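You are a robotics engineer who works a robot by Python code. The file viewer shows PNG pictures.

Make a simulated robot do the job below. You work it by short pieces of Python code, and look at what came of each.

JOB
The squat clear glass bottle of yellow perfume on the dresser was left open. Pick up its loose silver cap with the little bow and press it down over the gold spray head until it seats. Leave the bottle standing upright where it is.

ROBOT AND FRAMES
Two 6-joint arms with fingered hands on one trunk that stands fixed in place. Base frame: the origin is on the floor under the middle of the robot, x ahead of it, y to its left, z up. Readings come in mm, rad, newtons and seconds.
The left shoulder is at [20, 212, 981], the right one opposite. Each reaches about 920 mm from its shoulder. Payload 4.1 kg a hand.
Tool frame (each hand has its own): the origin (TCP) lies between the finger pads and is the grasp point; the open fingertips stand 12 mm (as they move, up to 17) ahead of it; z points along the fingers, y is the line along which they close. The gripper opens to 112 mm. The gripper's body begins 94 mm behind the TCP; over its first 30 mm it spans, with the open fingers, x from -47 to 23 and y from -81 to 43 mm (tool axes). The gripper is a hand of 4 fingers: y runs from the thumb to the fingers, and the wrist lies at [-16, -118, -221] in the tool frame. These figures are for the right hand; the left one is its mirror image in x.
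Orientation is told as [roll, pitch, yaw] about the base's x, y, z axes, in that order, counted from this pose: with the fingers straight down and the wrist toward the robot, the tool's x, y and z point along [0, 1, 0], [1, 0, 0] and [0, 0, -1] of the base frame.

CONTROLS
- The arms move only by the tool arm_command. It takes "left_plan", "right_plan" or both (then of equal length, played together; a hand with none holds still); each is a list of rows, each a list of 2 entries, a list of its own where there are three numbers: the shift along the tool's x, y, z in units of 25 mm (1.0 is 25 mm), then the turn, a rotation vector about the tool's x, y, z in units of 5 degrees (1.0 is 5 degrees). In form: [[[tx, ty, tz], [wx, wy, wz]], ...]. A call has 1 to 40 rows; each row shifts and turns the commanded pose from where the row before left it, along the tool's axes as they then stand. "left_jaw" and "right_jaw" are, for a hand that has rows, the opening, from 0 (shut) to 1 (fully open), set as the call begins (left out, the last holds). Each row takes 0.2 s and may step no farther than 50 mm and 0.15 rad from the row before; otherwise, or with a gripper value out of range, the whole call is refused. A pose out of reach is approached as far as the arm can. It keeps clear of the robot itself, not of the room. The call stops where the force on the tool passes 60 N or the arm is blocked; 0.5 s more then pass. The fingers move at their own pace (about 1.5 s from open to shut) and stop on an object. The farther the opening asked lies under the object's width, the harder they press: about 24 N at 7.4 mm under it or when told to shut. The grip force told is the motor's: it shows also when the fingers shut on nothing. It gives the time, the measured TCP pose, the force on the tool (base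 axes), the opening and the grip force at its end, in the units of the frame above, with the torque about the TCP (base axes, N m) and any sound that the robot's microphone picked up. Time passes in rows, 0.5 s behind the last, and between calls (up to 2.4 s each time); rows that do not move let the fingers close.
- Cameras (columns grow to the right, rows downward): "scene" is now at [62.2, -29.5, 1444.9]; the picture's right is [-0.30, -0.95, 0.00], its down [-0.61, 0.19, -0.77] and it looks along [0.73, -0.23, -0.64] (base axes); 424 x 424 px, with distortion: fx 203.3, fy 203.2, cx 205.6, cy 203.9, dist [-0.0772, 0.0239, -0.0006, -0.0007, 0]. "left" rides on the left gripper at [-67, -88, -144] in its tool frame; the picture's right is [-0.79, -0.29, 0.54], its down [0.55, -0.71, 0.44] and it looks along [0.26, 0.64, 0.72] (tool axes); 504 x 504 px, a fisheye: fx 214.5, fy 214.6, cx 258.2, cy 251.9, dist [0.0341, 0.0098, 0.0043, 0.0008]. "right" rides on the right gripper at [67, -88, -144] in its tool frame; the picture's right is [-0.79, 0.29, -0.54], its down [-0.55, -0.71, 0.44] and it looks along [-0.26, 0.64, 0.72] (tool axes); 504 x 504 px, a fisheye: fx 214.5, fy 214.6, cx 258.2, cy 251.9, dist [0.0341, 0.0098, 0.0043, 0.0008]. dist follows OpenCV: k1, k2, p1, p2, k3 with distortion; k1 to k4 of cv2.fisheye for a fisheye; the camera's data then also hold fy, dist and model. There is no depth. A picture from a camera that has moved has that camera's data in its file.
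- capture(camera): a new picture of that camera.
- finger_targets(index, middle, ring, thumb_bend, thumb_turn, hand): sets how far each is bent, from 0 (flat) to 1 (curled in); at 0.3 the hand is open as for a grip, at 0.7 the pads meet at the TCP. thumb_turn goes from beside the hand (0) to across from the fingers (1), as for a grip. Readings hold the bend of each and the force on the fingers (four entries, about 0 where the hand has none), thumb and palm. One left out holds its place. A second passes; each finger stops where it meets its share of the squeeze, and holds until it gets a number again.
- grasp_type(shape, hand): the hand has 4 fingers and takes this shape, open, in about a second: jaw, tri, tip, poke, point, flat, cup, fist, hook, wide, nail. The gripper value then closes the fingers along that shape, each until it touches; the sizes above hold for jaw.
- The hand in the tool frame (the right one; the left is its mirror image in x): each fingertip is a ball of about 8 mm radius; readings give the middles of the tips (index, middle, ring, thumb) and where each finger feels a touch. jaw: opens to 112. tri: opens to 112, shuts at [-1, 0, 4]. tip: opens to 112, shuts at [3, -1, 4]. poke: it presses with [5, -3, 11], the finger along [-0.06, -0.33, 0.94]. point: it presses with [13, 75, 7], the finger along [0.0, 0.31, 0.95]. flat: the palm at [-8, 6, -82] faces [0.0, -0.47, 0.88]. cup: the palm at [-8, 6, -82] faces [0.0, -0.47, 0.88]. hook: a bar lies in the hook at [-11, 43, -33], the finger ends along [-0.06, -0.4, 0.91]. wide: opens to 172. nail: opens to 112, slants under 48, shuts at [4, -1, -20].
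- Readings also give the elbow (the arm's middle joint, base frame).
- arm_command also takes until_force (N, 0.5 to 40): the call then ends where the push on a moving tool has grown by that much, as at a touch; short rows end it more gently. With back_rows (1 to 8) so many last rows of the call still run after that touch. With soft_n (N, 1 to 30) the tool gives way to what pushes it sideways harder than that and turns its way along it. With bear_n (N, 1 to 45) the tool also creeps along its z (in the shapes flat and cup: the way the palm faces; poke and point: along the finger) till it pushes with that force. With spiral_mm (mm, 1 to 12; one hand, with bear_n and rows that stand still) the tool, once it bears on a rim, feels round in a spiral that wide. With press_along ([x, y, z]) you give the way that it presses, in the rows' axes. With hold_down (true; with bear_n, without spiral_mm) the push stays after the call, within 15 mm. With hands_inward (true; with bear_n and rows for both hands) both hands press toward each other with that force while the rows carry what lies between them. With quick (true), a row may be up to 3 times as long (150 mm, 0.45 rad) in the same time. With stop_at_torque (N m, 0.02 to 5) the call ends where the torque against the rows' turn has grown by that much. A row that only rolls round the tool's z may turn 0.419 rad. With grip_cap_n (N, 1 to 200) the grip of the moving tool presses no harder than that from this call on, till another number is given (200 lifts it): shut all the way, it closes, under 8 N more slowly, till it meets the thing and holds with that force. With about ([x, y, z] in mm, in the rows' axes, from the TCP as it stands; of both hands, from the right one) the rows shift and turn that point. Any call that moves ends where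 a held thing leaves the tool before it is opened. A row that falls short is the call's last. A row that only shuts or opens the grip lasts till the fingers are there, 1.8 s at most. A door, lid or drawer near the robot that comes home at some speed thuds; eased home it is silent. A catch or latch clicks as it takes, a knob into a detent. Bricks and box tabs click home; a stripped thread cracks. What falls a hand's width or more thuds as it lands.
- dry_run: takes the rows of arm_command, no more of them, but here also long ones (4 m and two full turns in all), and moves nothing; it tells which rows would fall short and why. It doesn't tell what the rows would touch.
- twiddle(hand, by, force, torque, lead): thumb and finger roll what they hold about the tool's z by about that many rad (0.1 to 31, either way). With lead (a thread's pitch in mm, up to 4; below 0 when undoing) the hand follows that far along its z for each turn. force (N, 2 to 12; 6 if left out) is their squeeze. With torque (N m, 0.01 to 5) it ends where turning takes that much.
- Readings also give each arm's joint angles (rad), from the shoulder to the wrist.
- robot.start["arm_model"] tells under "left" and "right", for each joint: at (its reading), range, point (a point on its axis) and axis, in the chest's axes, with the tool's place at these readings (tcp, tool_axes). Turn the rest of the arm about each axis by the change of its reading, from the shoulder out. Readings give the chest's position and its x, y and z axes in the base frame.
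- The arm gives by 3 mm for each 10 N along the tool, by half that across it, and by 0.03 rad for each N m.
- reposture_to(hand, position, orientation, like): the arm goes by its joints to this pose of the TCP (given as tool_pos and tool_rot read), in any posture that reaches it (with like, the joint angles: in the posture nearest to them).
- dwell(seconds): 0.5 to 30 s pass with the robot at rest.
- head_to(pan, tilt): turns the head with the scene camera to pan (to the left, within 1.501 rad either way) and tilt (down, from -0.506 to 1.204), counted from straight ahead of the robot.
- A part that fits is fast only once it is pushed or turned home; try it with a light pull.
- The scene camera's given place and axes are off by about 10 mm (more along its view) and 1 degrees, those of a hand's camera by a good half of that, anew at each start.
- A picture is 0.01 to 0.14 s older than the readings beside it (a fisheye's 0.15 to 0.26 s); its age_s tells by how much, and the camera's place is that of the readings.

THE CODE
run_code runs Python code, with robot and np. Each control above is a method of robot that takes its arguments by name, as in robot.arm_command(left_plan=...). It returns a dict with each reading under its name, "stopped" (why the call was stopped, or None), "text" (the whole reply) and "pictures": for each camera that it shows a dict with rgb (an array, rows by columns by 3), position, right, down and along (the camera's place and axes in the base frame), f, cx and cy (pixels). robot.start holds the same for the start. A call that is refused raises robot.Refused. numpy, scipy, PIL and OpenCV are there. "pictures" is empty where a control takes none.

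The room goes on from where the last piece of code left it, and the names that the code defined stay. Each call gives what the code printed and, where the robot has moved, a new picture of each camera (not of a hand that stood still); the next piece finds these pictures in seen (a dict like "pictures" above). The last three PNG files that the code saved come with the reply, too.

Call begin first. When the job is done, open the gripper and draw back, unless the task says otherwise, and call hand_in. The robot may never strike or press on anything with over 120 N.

Request:
begin()

```text
The code runs in /workdir/runs/start0.
time_s: 0.0
left_tool_pos: [320.8, 2.5, 1235.8]
left_tool_rot: [0.0, 0.0, -0.433]
left_contact_force: [-0.2, 0.0, 0.7]
left_moment: [-0.04, -0.02, 0.01]
left_gripper_width: 111.4
left_grip_force: 0.0
left_shape: jaw
left_bend: [0.3, 0.3, 0.3, 0.3, 0.97]
left_finger forces: [0.1, 0.0, 0.0, 0.0, 0.1, 0.0]
left_fingertips: [[-11.8, 62.9, 3.9], [11.0, 63.9, 4.0], [34.8, 64.5, 0.0], [-0.4, -64.1, 1.9]]
left_joint angles: [-1.127, 0.087, 0.0, 1.623, -0.565, 1.25, 0.721]
left_elbow: [48.0, 279.0, 1348.1]
right_tool_pos: [306.6, -347.6, 1248.5]
right_tool_rot: [0.001, 0.001, -0.434]
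right_contact_force: [0.7, 0.6, -0.1]
right_moment: [0.01, 0.0, 0.03]
right_gripper_width: 111.8
right_grip_force: 0.1
right_shape: jaw
right_bend: [0.3, 0.3, 0.3, 0.3, 0.97]
right_finger forces: [0.1, 0.0, 0.0, 0.0, 0.0, 0.0]
right_fingertips: [[12.2, 63.0, 4.1], [-11.1, 63.4, 4.3], [-34.5, 65.0, -0.2], [-0.2, -63.8, 2.2]]
right_joint angles: [-0.627, -0.314, 0.0, 1.712, -0.826, 1.545, 0.885]
right_elbow: [-45.3, -378.5, 1307.4]
chest position: [-0.7, 0.6, 980.9]
chest axes: [[1.0, 0.0, 0.0], [0.0, 1.0, 0.0], [0.0, 0.0, 1.0]]
head pan, tilt: [-0.309, 0.691]
at 0 s; pictures: scene, right, left
```

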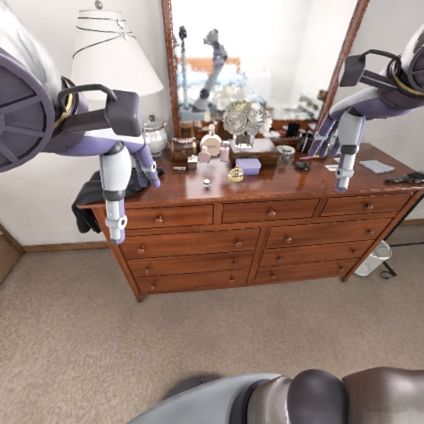

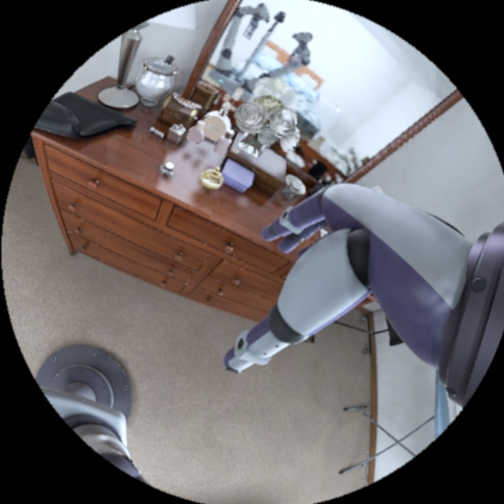

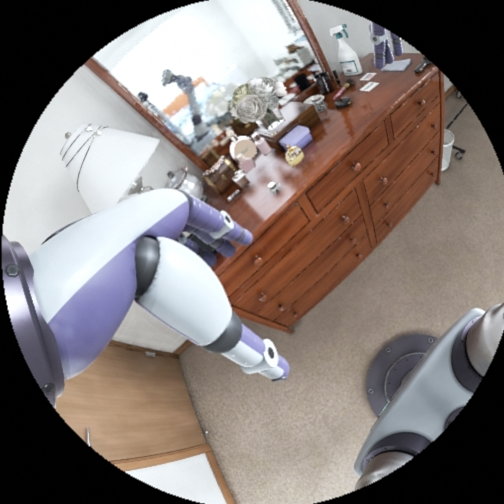

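```python
from PIL import Image
import cv2
st=robot.start
print(st.keys())
for k,v in st['pictures'].items():
    print(k,{a:(b if a!='rgb' else b.shape) for a,b in v.items()})
print(st['arm_model'])
def crop(p,cx,cy,r,name,S=900):
    im=Image.fromarray(p['rgb'].astype('uint8')).crop((cx-r,cy-r,cx+r,cy+r)).resize((S,S),Image.BICUBIC); im.save(name)
P=st['pictures']
crop(P['scene'],220,165,50,'a.png');crop(P['right'],195,160,60,'b.png');crop(P['left'],275,160,60,'c.png')
```

```text
dict_keys(['stopped', 'text', 'time_s', 'left_tool_pos', 'left_tool_rot', 'left_contact_force', 'left_moment', 'left_gripper_width', 'left_grip_force', 'left_shape', 'left_bend', 'left_finger forces', 'left_fingertips', 'left_joint angles', 'left_elbow', 'right_tool_pos', 'right_tool_rot', 'right_contact_force', 'right_moment', 'right_gripper_width', 'right_grip_force', 'right_shape', 'right_bend', 'right_finger forces', 'right_fingertips', 'right_joint angles', 'right_elbow', 'chest position', 'chest axes', 'head pan, tilt', 'pictures', 'arm_model'])
scene {'position': array([  62.2,  -29.5, 1444.9]), 'right': array([-0.3044, -0.9525,  0.    ]), 'down': array([-0.6077,  0.1942, -0.7701]), 'along': array([ 0.7335, -0.2344, -0.638 ]), 'f': 203.3, 'cx': 205.6, 'cy': 203.9, 'fy': 203.2, 'dist': array([-0.0772,  0.0239, -0.0006, -0.0007,  0.    ]), 'model': 'radial', 'age_s': 0.093, 'rgb': (424, 424, 3)}
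right {'position': array([ 255.7, -250.2, 1392. ]), 'right': array([-0.0734, -0.8396,  0.5382]), 'down': array([-0.8766, -0.2031, -0.4363]), 'along': array([ 0.4756, -0.5038, -0.7211]), 'f': 214.5, 'cx': 258.2, 'cy': 251.9, 'fy': 214.6, 'dist': array([0.0341, 0.0098, 0.0043, 0.0008]), 'model': 'fisheye', 'age_s': 0.218, 'rgb': (504, 504, 3)}
left {'position': array([ 213.2,  -20.7, 1378.7]), 'right': array([-0.5934, -0.5992, -0.5374]), 'down': array([-0.4107,  0.7996, -0.438 ]), 'along': array([ 0.6922, -0.0392, -0.7207]), 'f': 214.5, 'cx': 258.2, 'cy': 251.9, 'fy': 214.6, 'dist': array([0.0341, 0.0098, 0.0043, 0.0008]), 'model': 'fisheye', 'age_s': 0.238, 'rgb': (504, 504, 3)}
{'left': {'at': [-1.12678, 0.08709, 0.0, 1.62316, -0.56584, 1.24896, 0.72134], 'range': [[-2.25147, 2.25147], [-1.46608, 2.05949], [0.0, 0.0], [0.03491, 2.56563], [-2.86234, 2.86234], [-2.00713, 2.00713], [-3.00197, 3.00197]], 'point': [[20.0, 156.6, -151.4], [20.0, 211.9, 0.0], [24.2, 241.8, 107.5], [49.5, 279.8, 366.6], [89.9, 208.1, 417.8], [220.8, 67.3, 476.2], [259.0, 49.6, 420.3]], 'axis': [[0.0, 0.3429, 0.9394], [0.903, 0.4035, -0.1473], [0.0, 0.0, 0.0], [0.903, 0.4035, -0.1473], [-0.4254, 0.8877, -0.176], [0.7943, 0.4594, 0.3975], [-0.546, 0.253, 0.7987]], 'slides': [False, False, False, False, False, False, False], 'tcp': [321.1, 2.7, 254.9], 'tool_axes': [[0.4205, 0.9073, 0.0001], [0.9073, -0.4205, 0.0], [0.0, 0.0001, -1.0]]}, 'right': {'at': [-0.62692, -0.31468, 0.0, 1.71182, -0.82537, 1.54549, 0.88558], 'range': [[-2.25147, 2.25147], [-1.46608, 2.05949], [0.0, 0.0], [0.03491, 2.56563], [-2.86234, 2.86234], [-2.00713, 2.00713], [-3.00197, 3.00197]], 'point': [[20.0, -156.6, -151.4], [20.0, -211.9, 0.0], [-8.0, -267.4, 92.8], [-45.3, -381.6, 326.8], [21.3, -353.9, 391.6], [192.0, -313.7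, 489.6], [230.2, -331.4, 433.6]], 'axis': [[0.0, 0.3429, -0.9394], [-0.5867, 0.7607, 0.2777], [0.0, 0.0, 0.0], [-0.5867, 0.7607, 0.2777], [0.7976, 0.4836, 0.3605], [-0.2952, 0.8342, -0.4659], [0.5461, -0.2529, -0.7987]], 'slides': [False, False, False, False, False, False, False], 'tcp': [306.2, -348.4, 268.2], 'tool_axes': [[0.4202, 0.9074, 0.0], [0.9074, -0.4202, -0.0001], [-0.0001, 0.0, -1.0]]}}
at 0 s; pictures: a.png, b.png, c.png
```

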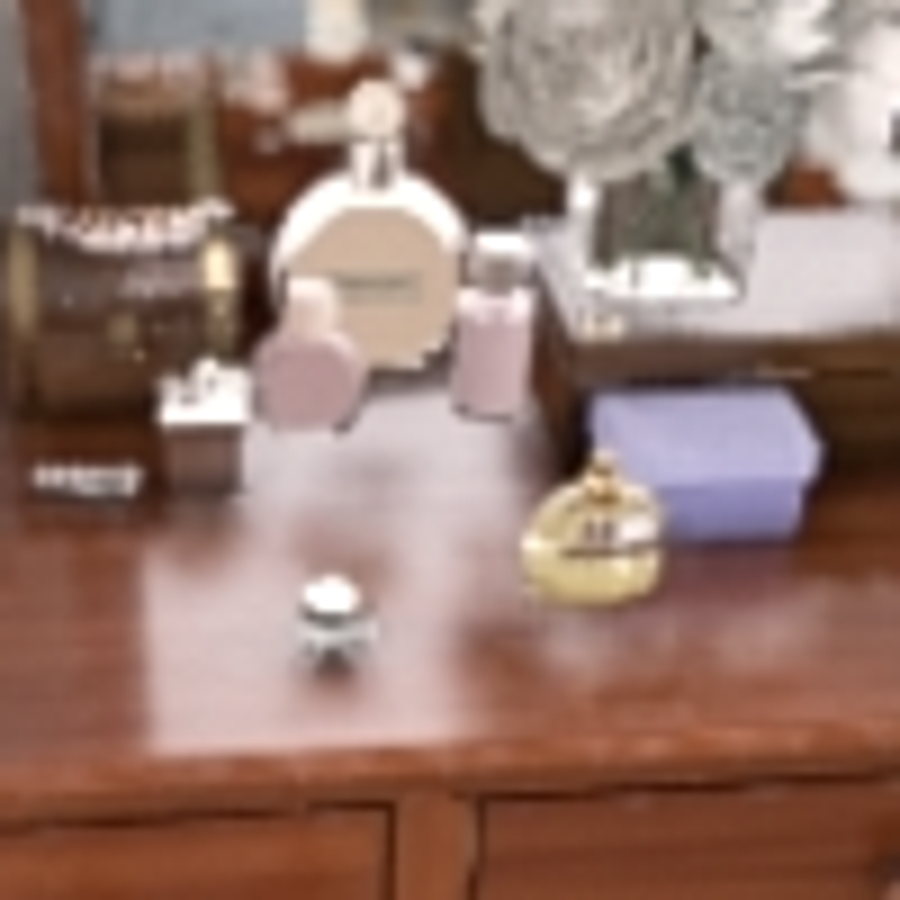

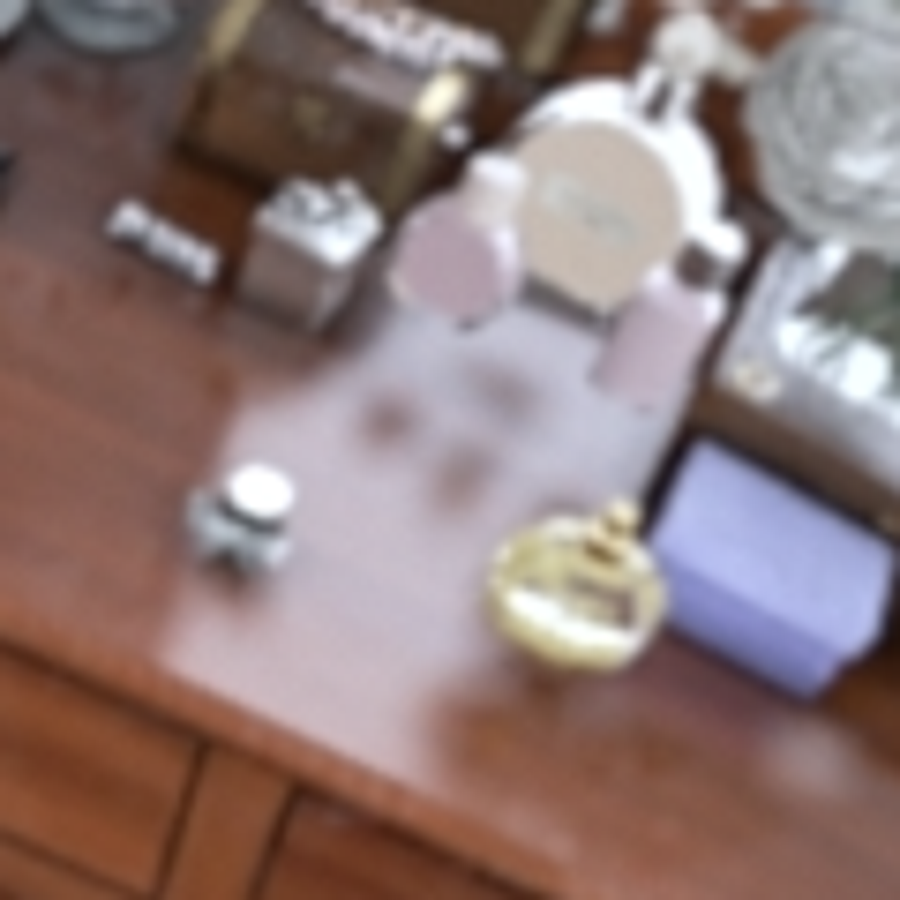

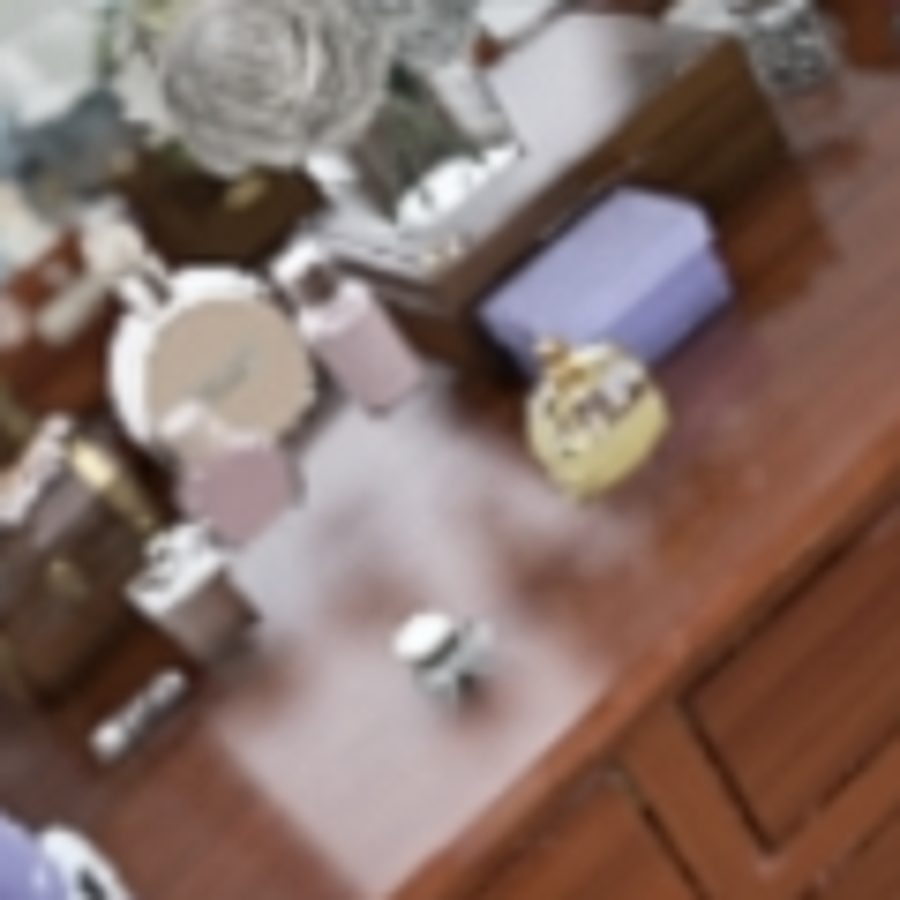

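```python
from scipy.spatial.transform import Rotation as Rot
def ray(p,u,v):
    K=np.array([[p['f'],0,p['cx']],[0,p['fy'],p['cy']],[0,0,1.]])
    pt=np.array([[[u,v]]],float)
    if p['model']=='fisheye':
        x=(u-p['cx'])/p['f'];y=(v-p['cy'])/p['fy'];td=np.hypot(x,y);t=td;k=p['dist']
        for _ in range(30): t=td/(1+k[0]*t**2+k[1]*t**4+k[2]*t**6+k[3]*t**8)
        d=np.array([np.sin(t)*x/max(td,1e-9),np.sin(t)*y/max(td,1e-9),np.cos(t)])
    else:
        x,y=cv2.undistortPoints(pt,K,p['dist'])[0,0]; d=np.array([x,y,1.])
    d=d[0]*p['right']+d[1]*p['down']+d[2]*p['along']
    return np.array(p['position']),d/np.linalg.norm(d)
def proj(p,X):
    X=np.atleast_2d(X)-p['position']
    c=np.stack([X@p['right'],X@p['down'],X@p['along']],1)
    if p['model']=='fisheye':
        r=np.hypot(c[:,0],c[:,1]);t=np.arctan2(r,c[:,2]);k=p['dist']
        td=t*(1+k[0]*t**2+k[1]*t**4+k[2]*t**6+k[3]*t**8)
        return np.stack([p['cx']+p['f']*td*c[:,0]/r,p['cy']+p['fy']*td*c[:,1]/r],1)
    K=np.array([[p['f'],0,p['cx']],[0,p['fy'],p['cy']],[0,0,1.]])
    return cv2.projectPoints(c,np.zeros(3),np.zeros(3),K,p['dist'])[0][:,0]
def tri(obs):
    A=np.zeros((3,3));b=np.zeros(3);rs=[ray(*o) for o in obs]
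    for o,d in rs:
        M=np.eye(3)-np.outer(d,d);A+=M;b+=M@o
    X=np.linalg.solve(A,b)
    return X,[round(float(np.linalg.norm(np.cross(X-o,d))),1) for o,d in rs]
def un(cx,cy,r,x,y,S=900): return (cx-r+x*2*r/S-0.5,cy-r+y*2*r/S-0.5)
def onz(p,u,v,z):
    o,d=ray(p,u,v);return o+d*(z-o[2])/d[2]
def T3(a,b,c):
    return tri([(P['scene'],*un(220,165,50,*a)),(P['right'],*un(195,160,60,*b)),(P['left'],*un(275,160,60,*c))])
print('cap top',T3((330,595),(260,490),(425,635)))
print('spray',T3((603,462),(622,515),(548,348)))
print('bottle',T3((595,550),(578,600),(597,420)))
print('purple box near left top',T3((612,476),(650,550),(528,378)))
print('pink top',T3((502,245),(722,240),(300,262)))
print('silverbox',T3((205,385),(322,210),(180,565)))
```

```text
cap top (array([ 780.63878947, -263.04433934,  945.2630816 ]), [6.2, 1.7, 5.2])
spray (array([ 776.98430041, -402.00058548,  997.45969548]), [6.5, 2.0, 5.1])
bottle (array([ 777.05852643, -403.91826925,  947.3708673 ]), [5.9, 2.7, 3.9])
purple box near left top (array([ 852.46830674, -442.17697475,  937.03264228]), [12.0, 10.4, 9.1])
pink top (array([ 980.57879678, -430.47040968, 1024.19969472]), [7.2, 1.6, 5.9])
silverbox (array([ 944.42720627, -246.74980927,  979.15402647]), [10.0, 2.3, 8.4])
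at 0 s; pictures: none, as the robot has not moved
```

```python
R0=np.array([[0,1,0],[1,0,0],[0,0,-1.]])
def RM(rpy): return Rot.from_euler('xyz',rpy).as_matrix()@R0
def RPY(R): return Rot.from_matrix(R@R0.T).as_euler('xyz')
last=dict(st)
def pose(h): return np.array(last[h+'_tool_pos'],float),RM(last[h+'_tool_rot'])
def rows_to(p0,Ra,p1,Rb,step=25,rs=0.1,n=None):
    rv=Rot.from_matrix(Ra.T@Rb).as_rotvec()
    if n is None: n=int(max(1,np.ceil(np.linalg.norm(p1-p0)/step),np.ceil(np.linalg.norm(rv)/rs)))
    rows=[];R=Ra.copy();dR=Rot.from_rotvec(rv/n).as_matrix()
    for i in range(n):
        rows.append([list(map(float,R.T@(p1-p0)/n/25)),list(map(float,np.degrees(rv/n)/5))]);R=R@dR
    return rows
def show(r,h):
    print(r['stopped'],'|',h,r[h+'_tool_pos'],r[h+'_tool_rot'],'F',r[h+'_contact_force'],'w',r[h+'_gripper_width'],'g',r[h+'_grip_force'])
def upd(r):
    for k,v in r.items():
        if k!='pictures': last[k]=v
    return r
def goto(h,p,R=None,step=25,rs=0.1,hold=0,**kw):
    p0,Ra=pose(h)
    if R is None:R=Ra
    rows=rows_to(p0,Ra,np.array(p,float),R,step,rs)+[[[0,0,0],[0,0,0]]]*hold
    r=upd(robot.arm_command(**{h+'_plan':rows},**kw));show(r,h);return r
def dry(h,p,R):
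    p0,Ra=pose(h)
    r=robot.dry_run(**{h+'_plan':rows_to(p0,Ra,np.array(p,float),R,30,0.12)});print(r['text'])
for uv in [(100,205),(170,202),(215,198),(300,194),(400,187)]:
    print('edge',onz(P['scene'],*uv,910).round())
print('lamp top',tri([(P['scene'],99,5),(P['left'],68,134)]))
print('lamp base',tri([(P['right'],118,97),(P['scene'],128,167)]), onz(P['right'],118,97,915))
print('flowers',tri([(P['scene'],235,120),(P['right'],251,118),(P['left'],250,108)]))
for pit in (0,-0.2,-0.35):
    dry('right',[777,-402,1000],RM([0,pit,-0.25]))
dry('right',[620,-330,1060],RM([0,-0.3,-0.2]))
```

```text
edge [804. 196. 910.]
edge [734. -88. 910.]
edge [ 703. -276.  910.]
edge [ 615. -648.  910.]
edge [  510. -1170.   910.]
lamp top (array([1207.56023795,   36.49406273, 1565.79925383]), [3.9, 3.9])
lamp base (array([1325.55704614,   99.55666705,  802.54004342]), [8.1, 8.1]) [1135.11093374   37.02797749  915.        ]
flowers (array([ 898.39064409, -438.38316646, 1148.77124907]), [15.7, 10.1, 5.9])
right hand would fall short: row 16, 17, 18 (row 16: the arm is stretched; short by 5.0 mm and 0.0 rad; no clear posture reaches the last pose from here; it does with the tool turned by [0.262, -0.454, 0.0] rad about the base axes)
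right fingertips at the last pose, as now bent (base frame): [[841.0, -406.0, 996.0], [836.0, -429.0, 996.0], [830.0, -451.0, 1000.0], [715.0, -387.0, 998.0]]
every row is in reach
right fingertips at the last pose, as now bent (base frame): [[841.0, -407.0, 1009.0], [836.0, -430.0, 1010.0], [829.0, -452.0, 1014.0], [717.0, -388.0, 986.0]]
every row is in reach
right fingertips at the last pose, as now bent (base frame): [[838.0, -406.0, 1018.0], [833.0, -429.0, 1018.0], [826.0, -451.0, 1022.0], [719.0, -388.0, 976.0]]
every row is in reach
right fingertips at the last pose, as now bent (base frame): [[682.0, -331.0, 1075.0], [679.0, -354.0, 1076.0], [673.0, -376.0, 1080.0], [560.0, -319.0, 1040.0]]
at 0 s; pictures: scene
```

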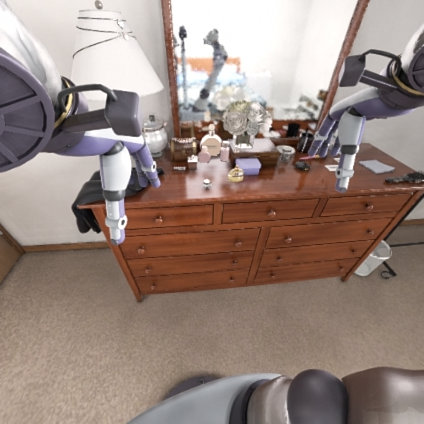

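```python
r=goto('right',[660,-330,1040],RM([0,-0.3,-0.1]))
views=[]
def snap(c):
    p=robot.capture(camera=c)['pictures'][c];views.append((c,p));return p
def cropX(p,X,r,name,S=900):
    u,v=np.round(proj(p,np.array(X,float))[0]).astype(int);crop(p,u,v,r,name,S);print(name,'centre',u,v,'r',r);return (u,v,r)
p1=snap('right')
ca=cropX(p1,[780,-263,930],40,'a.png');cb=cropX(p1,[777,-402,960],50,'b.png')
```

```text
None | right [659.8, -329.7, 1037.6] [-0.008, -0.297, -0.099] F [-0.4, -0.2, 0.6] w 111.5 g 0.0
a.png centre 181 251 r 40
b.png centre 267 284 r 50
at 4 s; pictures: scene, right, a.png, b.png
```

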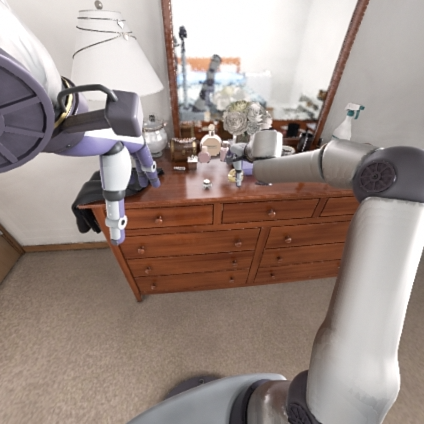

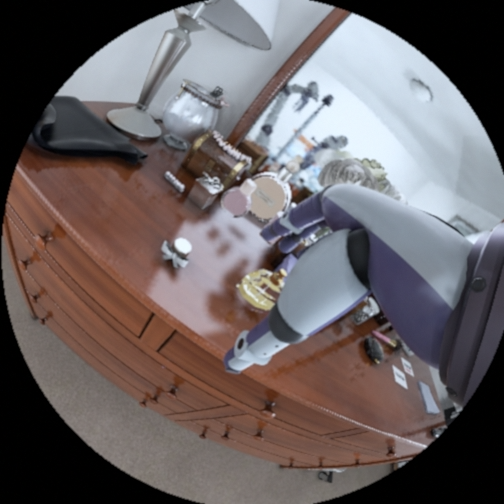

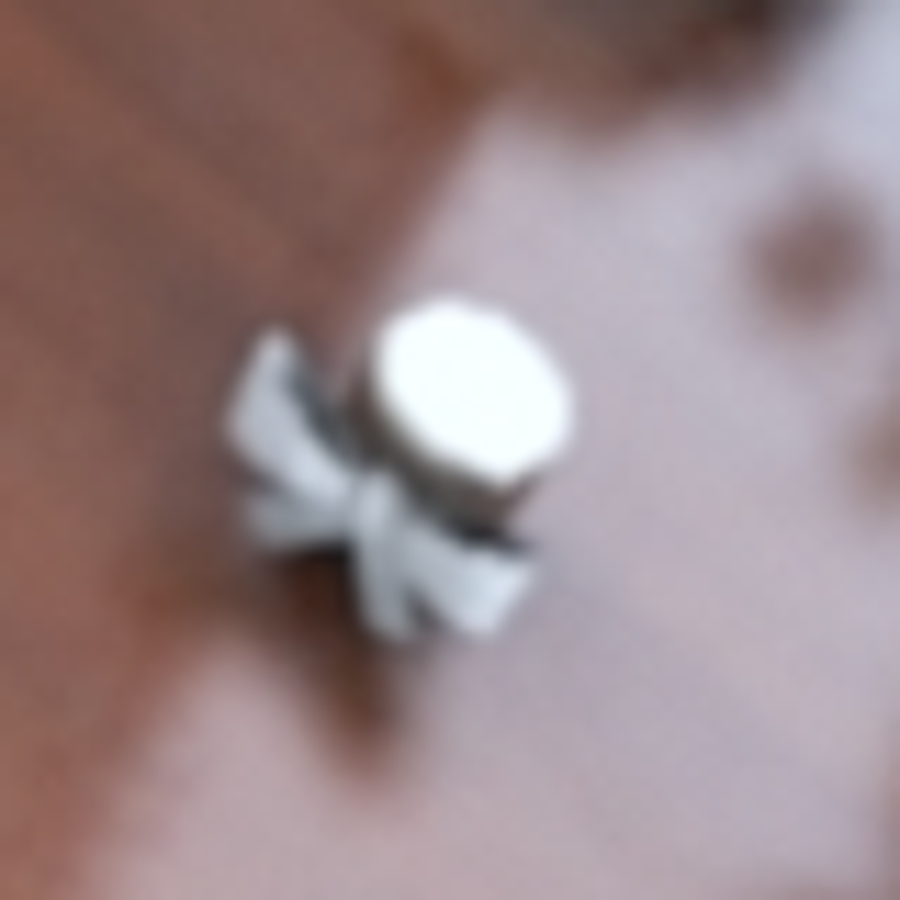

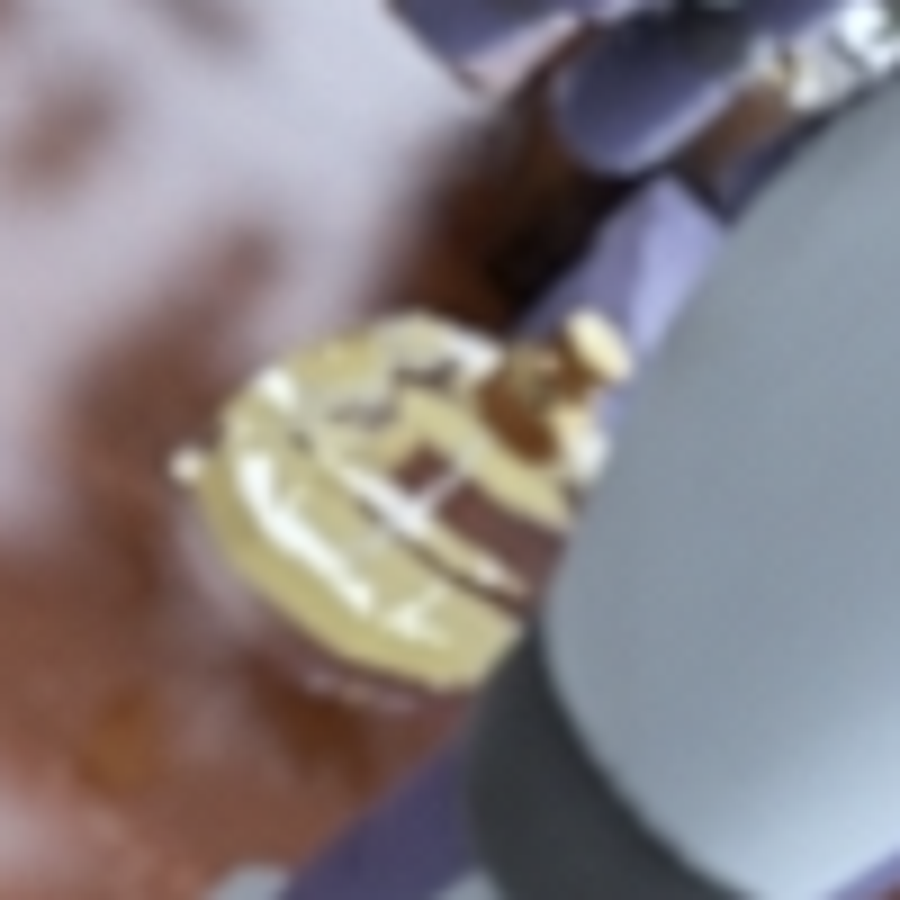

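```python
from PIL import ImageDraw
def vcam(p,X,half,S=900):
    o=np.array(p['position'],float);a=np.array(X,float)-o;D=np.linalg.norm(a);a/=D
    rt=np.cross(a,[0,0,1.]);rt/=np.linalg.norm(rt);dn=np.cross(a,rt)
    return dict(o=o,a=a,rt=rt,dn=dn,f=S/2/half*D,S=S,p=p,D=D)
def vimg(v):
    S=v['S'];g=(np.arange(S)-S/2)/v['f'];xx,yy=np.meshgrid(g,g)
    d=v['a']+xx[...,None]*v['rt']+yy[...,None]*v['dn']
    uv=proj(v['p'],v['o']+300*d.reshape(-1,3)).reshape(S,S,2).astype('float32')
    return cv2.remap(v['p']['rgb'].astype('uint8'),uv[...,0],uv[...,1],cv2.INTER_CUBIC)
def vpix(v,x,y):
    d=v['a']+(x-v['S']/2)/v['f']*v['rt']+(y-v['S']/2)/v['f']*v['dn']
    return tuple(proj(v['p'],v['o']+300*d)[0])
def vproj(v,X):
    d=np.atleast_2d(X)-v['o'];z=d@v['a']
    return np.stack([v['S']/2+v['f']*(d@v['rt'])/z,v['S']/2+v['f']*(d@v['dn'])/z],1)
def look(p,X,half,name=None,S=900):
    v=vcam(p,X,half,S);v['img']=vimg(v)
    if name: Image.fromarray(v['img']).save(name)
    return v
def pair(vs,name): Image.fromarray(np.hstack([v['img'] for v in vs])).save(name)
CAP=np.array([780,-263,930.]);BOT=np.array([777,-402,960.])
def snap(c):
    r=robot.capture(camera=c);p=r['pictures'][c]
    if c!='scene': p['tp'],p['tR']=pose(c)
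    views.append((c,p));return p
p1['tp'],p1['tR']=pose('right')
r=goto('right',[660,-490,1000],RM([0,-0.45,-0.1]),hold=1)
p2=snap('right')
v2c=look(p2,CAP,40,S=700);v2b=look(p2,BOT,60,S=700);pair([v2c,v2b],'a.png')
```

```text
None | right [660.3, -390.1, 1025.7] [-0.004, -0.352, -0.102] F [-0.1, 0.5, -0.3] w 111.5 g 0.0
at 5 s; pictures: scene, right, a.png
```

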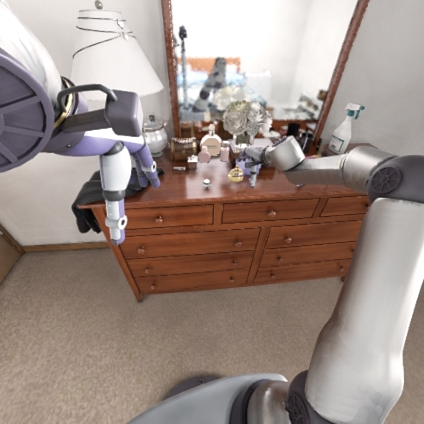

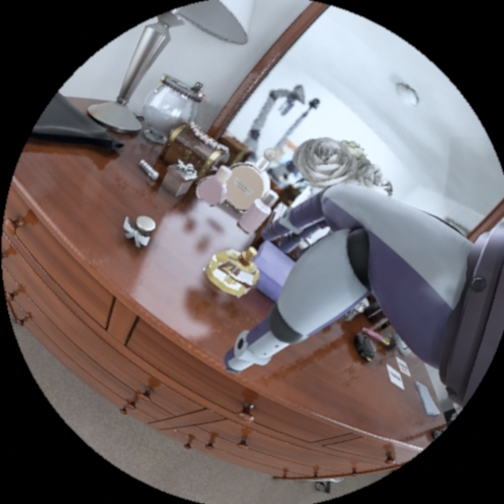

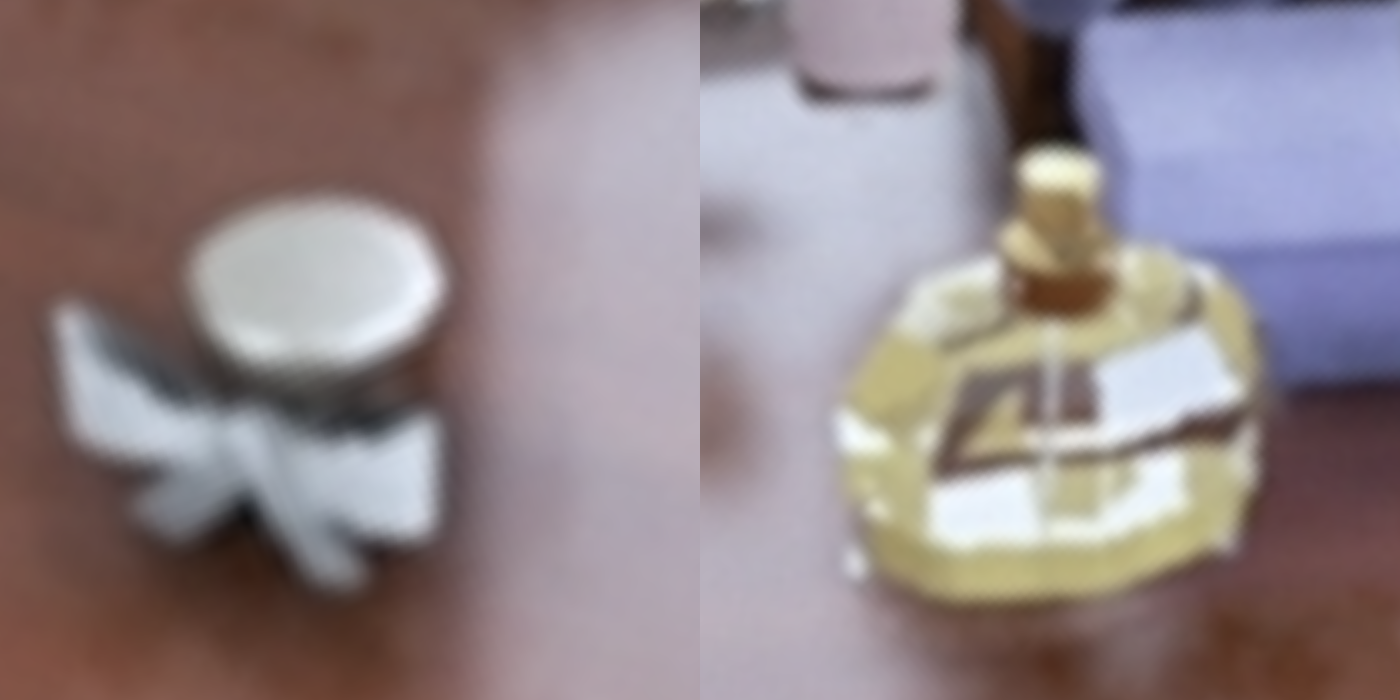

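```python
print(r['text'])
print(robot.dwell(seconds=0.5)['text'])
```

```text
time_s: 5.0
left_tool_pos: [320.7, 2.4, 1235.8]
left_tool_rot: [0.0, 0.0, -0.433]
left_contact_force: [1.2, -0.4, -0.1]
left_moment: [0.02, 0.02, 0.02]
left_gripper_width: 111.4
left_grip_force: 0.1
left_shape: jaw
left_bend: [0.3, 0.3, 0.3, 0.3, 0.97]
left_finger forces: [0.0, 0.0, 0.0, 0.0, 0.1, 0.0]
left_fingertips: [[-11.8, 62.9, 3.9], [11.0, 63.9, 4.0], [34.8, 64.5, 0.0], [-0.4, -64.1, 1.9]]
left_joint angles: [-1.127, 0.087, 0.0, 1.623, -0.565, 1.248, 0.721]
left_elbow: [48.0, 279.0, 1348.1]
right_tool_pos: [660.3, -390.1, 1025.7]
right_tool_rot: [-0.004, -0.352, -0.102]
right_contact_force: [-0.1, 0.5, -0.3]
right_moment: [-0.01, -0.03, 0.02]
right_gripper_width: 111.5
right_grip_force: 0.0
right_shape: jaw
right_bend: [0.3, 0.3, 0.3, 0.3, 0.97]
right_finger forces: [0.1, 0.1, 0.1, 0.0, 0.0, 0.0]
right_fingertips: [[12.2, 63.0, 4.1], [-11.1, 63.4, 4.3], [-34.5, 65.0, -0.2], [-0.2, -63.8, 2.2]]
right_joint angles: [0.307, 0.396, 0.0, 1.679, -2.484, 0.005, 2.082]
right_elbow: [188.0, -374.1, 1271.1]
right hand out of reach, approached as far as the arm can: row 3 (row 3: the arm can't take that pose from this posture; short by 9.0 mm and 0.017 rad)
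right joints allow a turn about the tool's z of: [0.0, 0.0]
chest position: [-0.7, 0.6, 980.9]
chest axes: [[1.0, 0.0, 0.0], [0.0, 1.0, 0.0], [0.0, 0.0, 1.0]]
head pan, tilt: [-0.309, 0.691]
time_s: 5.5
left_tool_pos: [320.8, 2.5, 1235.8]
left_tool_rot: [0.0, 0.0, -0.433]
left_contact_force: [0.2, -0.1, 0.4]
left_mean force: [0.17, -0.08, -0.28]
left_moment: [0.02, -0.01, -0.03]
left_gripper_width: 111.4
left_grip_force: 0.0
left_shape: jaw
left_bend: [0.3, 0.3, 0.3, 0.3, 0.97]
left_finger forces: [0.0, 0.1, 0.0, 0.1, 0.1, 0.0]
left_fingertips: [[-11.8, 62.9, 3.9], [11.0, 63.9, 4.0], [34.8, 64.5, 0.0], [-0.4, -64.1, 1.9]]
left_joint angles: [-1.127, 0.087, 0.0, 1.623, -0.565, 1.25, 0.721]
left_elbow: [48.0, 279.0, 1348.1]
right_tool_pos: [660.4, -390.0, 1025.7]
right_tool_rot: [-0.004, -0.35, -0.102]
right_contact_force: [0.7, -0.2, 1.0]
right_mean force: [-0.02, 0.03, 0.19]
right_moment: [0.04, -0.01, -0.02]
right_gripper_width: 111.5
right_grip_force: 0.2
right_shape: jaw
right_bend: [0.3, 0.3, 0.3, 0.3, 0.97]
right_finger forces: [0.0, 0.0, 0.0, 0.0, 0.0, 0.0]
right_fingertips: [[12.2, 63.0, 4.1], [-11.1, 63.4, 4.3], [-34.5, 65.0, -0.2], [-0.2, -63.8, 2.2]]
right_joint angles: [0.307, 0.396, 0.0, 1.679, -2.48, 0.005, 2.08]
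right_elbow: [188.0, -374.1, 1271.1]
chest position: [-0.7, 0.6, 980.9]
chest axes: [[1.0, 0.0, 0.0], [0.0, 1.0, 0.0], [0.0, 0.0, 1.0]]
head pan, tilt: [-0.309, 0.691]
at 6 s; pictures: scene
```

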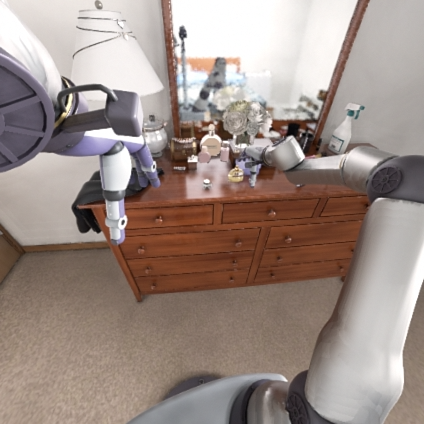

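```python
from scipy.optimize import least_squares
AM=st['arm_model'];CH=np.array([0,0,980.9])
def fk(h,q,pts=False):
    m=AM[h];R=np.eye(3);t=np.zeros(3);PP=[]
    for i in range(7):
        pt=np.array(m['point'][i]);PP.append(R@pt+t+CH)
        ax=np.array(m['axis'][i])
        if not ax.any():continue
        Ri=Rot.from_rotvec(ax/np.linalg.norm(ax)*(q[i]-m['at'][i])).as_matrix()
        t=R@(pt-Ri@pt)+t;R=R@Ri
    p=R@np.array(m['tcp'])+t+CH;Rt=R@np.array(m['tool_axes']).T
    return (p,Rt,PP) if pts else (p,Rt)
IDX=[0,1,3,4,5,6]
def ik(h,p,R,q0):
    rg=np.array(AM[h]['range'])[IDX]
    def f(x):
        q=np.zeros(7);q[IDX]=x;a,b=fk(h,q)
        return np.r_[a-p,200*Rot.from_matrix(b@R.T).as_rotvec()]
    s=least_squares(f,np.clip(np.array(q0)[IDX],rg[:,0]+1e-3,rg[:,1]-1e-3),bounds=(rg[:,0],rg[:,1]),max_nfev=60)
    q=np.zeros(7);q[IDX]=s.x;return q,np.linalg.norm(s.fun)
q=last['right_joint angles'];a,b=fk('right',q);print(a,RPY(b))
np.set_printoptions(precision=2,suppress=True,linewidth=160)
def RL(yaw,lean,az):
    # tool yawed by yaw, fingers leaning by `lean` toward azimuth az
    return Rot.from_rotvec(lean*np.array([np.sin(az),-np.cos(az),0])).as_matrix()@RM([0,0,yaw])
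for yaw in (-1.8,-1.3,-0.8,-0.25,0.3,0.8,1.3):
  for lean in (0.2,0.35,0.5,0.7):
    R=RL(yaw,lean,-0.25);o=[]
    for X in ([780,-263,940],[777,-402,1030]):
        q,e=ik('right',np.array(X,float),R,[0.2,0.3,0,1.2,-1,0.7,1]);o.append(f'{q[IDX]} e{e:.0f}')
    print(yaw,lean,*o)
```

```text
[ 660.35856632 -389.93068371 1025.73008535] [-0.00394839 -0.35169063 -0.10027703]
-1.8 0.2 [-0.23  1.29  0.41 -1.06  1.49  2.13] e52 [-0.09  1.12  0.42 -1.1   1.41  1.93] e65
-1.8 0.35 [-0.23  1.31  0.42 -1.11  1.46  2.23] e32 [-0.09  1.13  0.42 -1.13  1.37  2.02] e44
-1.8 0.5 [-0.24  1.32  0.42 -1.16  1.43  2.34] e13 [-0.09  1.14  0.42 -1.16  1.34  2.12] e24
-1.8 0.7 [-0.23  1.17  0.87 -1.34  1.29  2.75] e0 [-0.09  1.07  0.63 -1.27  1.24  2.37] e0
-1.3 0.2 [-0.22  1.29  0.42 -1.12  1.33  1.72] e15 [-0.07  1.1   0.42 -1.1   1.23  1.5 ] e30
-1.3 0.35 [-0.21  1.18  0.73 -1.26  1.22  2.  ] e0 [-0.07  1.11  0.43 -1.15  1.2   1.59] e9
-1.3 0.5 [-0.2   1.05  1.1  -1.5   1.12  2.39] e0 [-0.05  0.92  0.92 -1.38  1.03  2.02] e0
-1.3 0.7 [-0.16  1.    1.35 -1.8   1.12  2.79] e0 [-0.    0.81  1.27 -1.76  0.94  2.53] e0
-0.8 0.2 [-0.16  1.02  0.99 -1.26  0.92  1.6 ] e0 [-0.03  1.07  0.41 -0.93  1.04  0.97] e5
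-0.8 0.35 [-0.13  0.93  1.28 -1.62  0.83  2.01] e0 [ 0.    0.83  1.02 -1.31  0.75  1.5 ] e0
-0.8 0.5 [-0.09  0.89  1.44 -1.95  0.86  2.37] e0 [ 0.06  0.74  1.29 -1.77  0.65  2.  ] e0
-0.8 0.7 [-0.05  0.9   1.56 -2.29  0.99  2.71] e0 [ 0.13  0.71  1.46 -2.29  0.7   2.54] e0
-0.25 0.2 [-0.07  0.88  1.21 -1.27  0.5   1.17] e0 [ 0.03  1.02  0.34 -0.5   0.91  0.19] e1
-0.25 0.35 [ 0.    0.82  1.42 -1.98  0.43  1.84] e0 [ 0.07  0.75  1.08 -1.01  0.39  0.76] e0
-0.25 0.5 [ 0.05  0.81  1.51 -2.47  0.51  2.28] e0 [ 0.21  0.68  1.32 -2.18  0.2   1.88] e0
-0.25 0.7 [ 0.1   0.83  1.59 -2.82  0.74  2.59] e0 [ 0.26  0.67  1.37 -2.86  0.34  2.54] e9
0.3 0.2 [-0.05  0.95  0.83 -0.25  0.57 -0.28] e0 [ 0.11  1.01  0.24 -0.04  0.99 -0.58] e22
0.3 0.35 [-0.02  0.83  1.25 -0.75  0.15  0.17] e0 [ 0.12  1.02  0.22  0.01  0.94 -0.67] e1
0.3 0.5 [-0.01  0.81  1.25  0.1  -0.01 -0.74] e15 [ 0.32  0.75  1.03 -2.45 -0.35  1.68] e0
0.3 0.7 [-0.03  0.8   1.41  0.16 -0.34 -0.85] e0 [ 0.19  0.67  1.34 -0.83 -0.22  0.04] e0
0.8 0.2 [ 0.01  1.17  0.2   0.13  1.11 -1.  ] e15 [ 0.15  1.01  0.18  0.19  1.15 -1.12] e55
0.8 0.35 [ 0.2   1.    0.72 -2.75 -0.75  1.7 ] e0 [ 0.37  1.01  0.32 -2.71 -1.05  1.67] e31
0.8 0.5 [ 0.19  0.86  1.16 -2.35 -0.39  1.2 ] e0 [ 0.37  1.02  0.34 -2.65 -1.    1.55] e11
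0.8 0.7 [ 0.08  0.79  1.46 -1.05 -0.26 -0.14] e0 [ 0.37  0.8   0.96 -2.24 -0.61  0.99] e0
1.3 0.2 [ 0.02  1.17  0.17  0.23  1.28 -1.46] e51 [ 0.16  1.01  0.17  0.26  1.32 -1.56] e92
1.3 0.35 [ 0.22  1.17  0.31 -2.78 -1.18  1.37] e28 [ 0.37  1.01  0.32 -2.71 -1.22  1.25] e68
1.3 0.5 [ 0.22  1.17  0.31 -2.77 -1.14  1.28] e7 [ 0.37  1.01  0.33 -2.68 -1.18  1.15] e47
1.3 0.7 [ 0.21  0.91  1.   -2.51 -0.64  0.85] e0 [ 0.38  1.02  0.34 -2.62 -1.12  1.01] e20
at 6 s; pictures: none, as the robot has not moved
```

```python
def show(r,h):
    print(r['stopped'],'|',h,r[h+'_tool_pos'],r[h+'_tool_rot'],'F',r[h+'_contact_force'],'w',r[h+'_gripper_width'],'g',r[h+'_grip_force'],'q',r[h+'_joint angles'])
    for l in r['text'].split('\n'):
        if not (l.startswith(('left_','right_','time_s','chest','head pan'))): print('  >>',l)
        elif l.startswith(h+'_mean'): print('  ',l)
def chk(h,p,R,n=8):
    p0,Ra=pose(h);q=np.array(last[h+'_joint angles']);rv=Rot.from_matrix(Ra.T@R).as_rotvec()
    for i in range(1,n+1):
        s=i/n;q,e=ik(h,p0+(np.array(p)-p0)*s,Ra@Rot.from_rotvec(rv*s).as_matrix(),q);print(i,q[IDX],round(e,1))
upd(robot.dwell(seconds=0.5))
R=RL(-0.8,0.5,-0.25)
chk('right',[670,-450,1030],R,5)
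r=goto('right',[670,-450,1030],R,step=15,rs=0.06,hold=1)
p3=snap('right')
v3c=look(p3,CAP,40,S=700);v3b=look(p3,BOT,60,S=700);pair([v3c,v3b],'a.png')
```

```text
1 [ 0.3   0.39  1.72 -2.43  0.13  2.15] 0.0
2 [ 0.28  0.39  1.75 -2.38  0.25  2.21] 0.0
3 [ 0.26  0.4   1.77 -2.3   0.37  2.26] 0.0
4 [ 0.24  0.42  1.77 -2.23  0.48  2.31] 0.0
5 [ 0.22  0.44  1.77 -2.14  0.58  2.35] 0.0
None | right [668.7, -448.6, 1028.6] [0.282, -0.424, -0.86] F [-0.1, 0.6, 1.1] w 111.5 g 0.1 q [0.218, 0.435, 0.0, 1.773, -2.159, 0.588, 2.374]
  >> right joints allow a turn about the tool's z of: [1.396, -0.349]
at 9 s; pictures: scene, right, a.png
```

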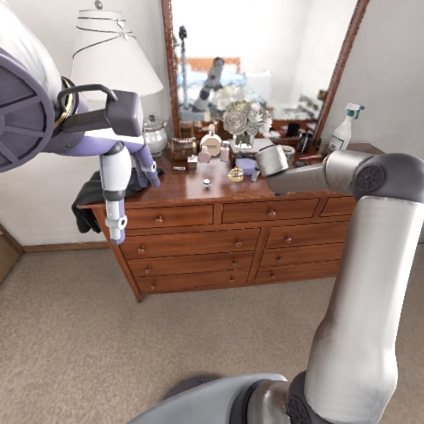

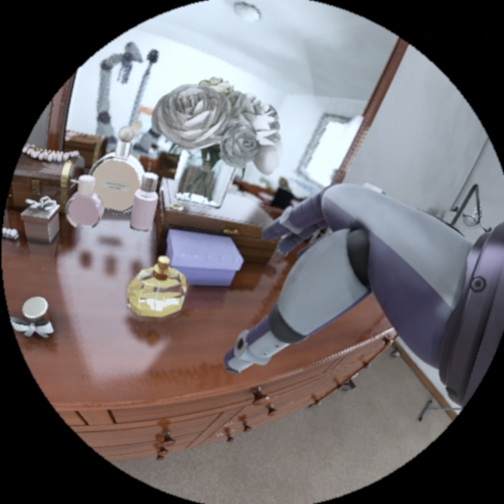

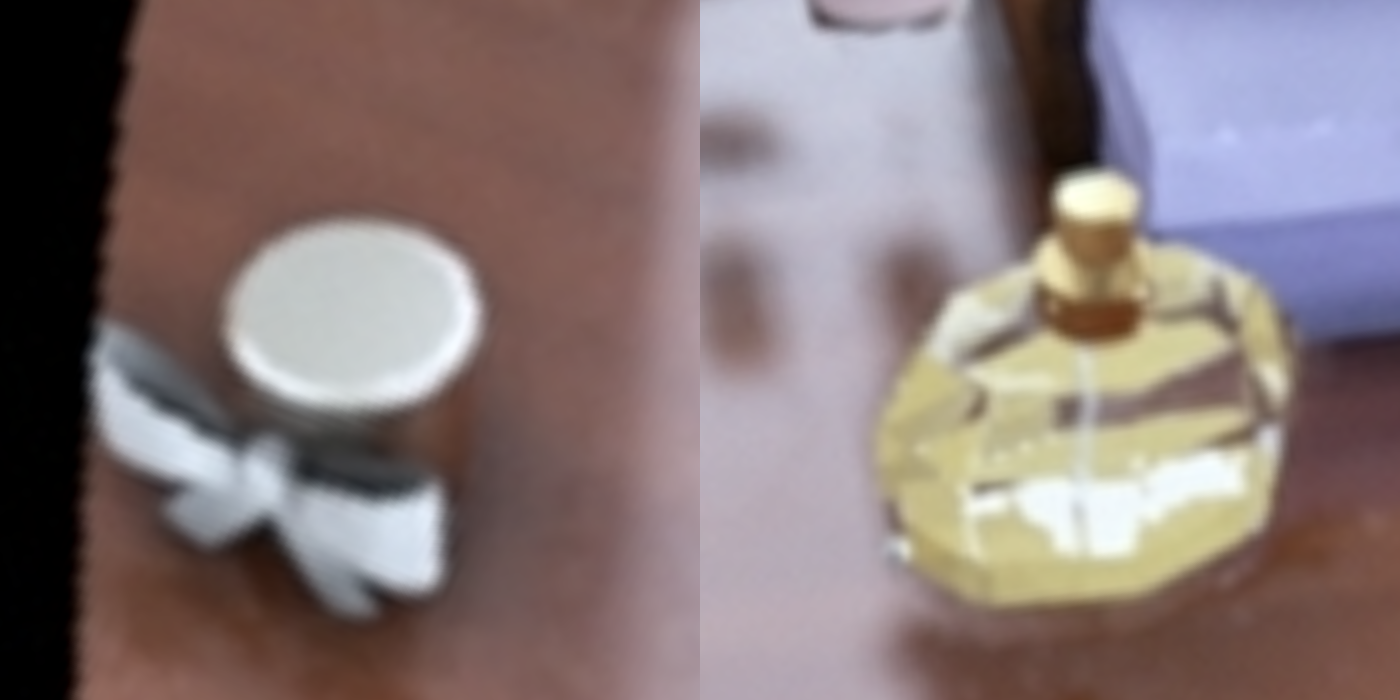

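```python
R=RL(-1.0,0.45,-0.25)
r=goto('right',[700,-340,1040],R,step=20,rs=0.06,hold=1)
p4=snap('right')
v4c=look(p4,CAP,40,S=700);v4b=look(p4,BOT,60,S=700);pair([v4c,v4b],'a.png')
R=RL(-1.3,0.45,-0.25)
r=goto('right',[770,-230,1030],R,step=20,rs=0.06,hold=1)
p5=snap('right')
v5c=look(p5,CAP,40,S=700);v5b=look(p5,BOT,60,S=700);pair([v5c,v5b],'b.png')
```

```text
None | right [700.7, -340.0, 1041.8] [0.317, -0.327, -1.054] F [0.0, -0.3, 0.2] w 111.5 g 0.0 q [-0.105, 0.586, 0.0, 1.597, -1.66, 0.915, 2.211]
  >> right joints allow a turn about the tool's z of: [0.873, -1.047]
None | right [772.1, -231.3, 1029.4] [0.391, -0.214, -1.34] F [0.2, 0.3, 0.4] w 111.5 g 0.1 q [-0.311, 1.094, 0.0, 0.714, -1.278, 1.3, 2.002]
  >> right joints allow a turn about the tool's z of: [0.0, -1.396]
at 13 s; pictures: scene, right, a.png, b.png
```

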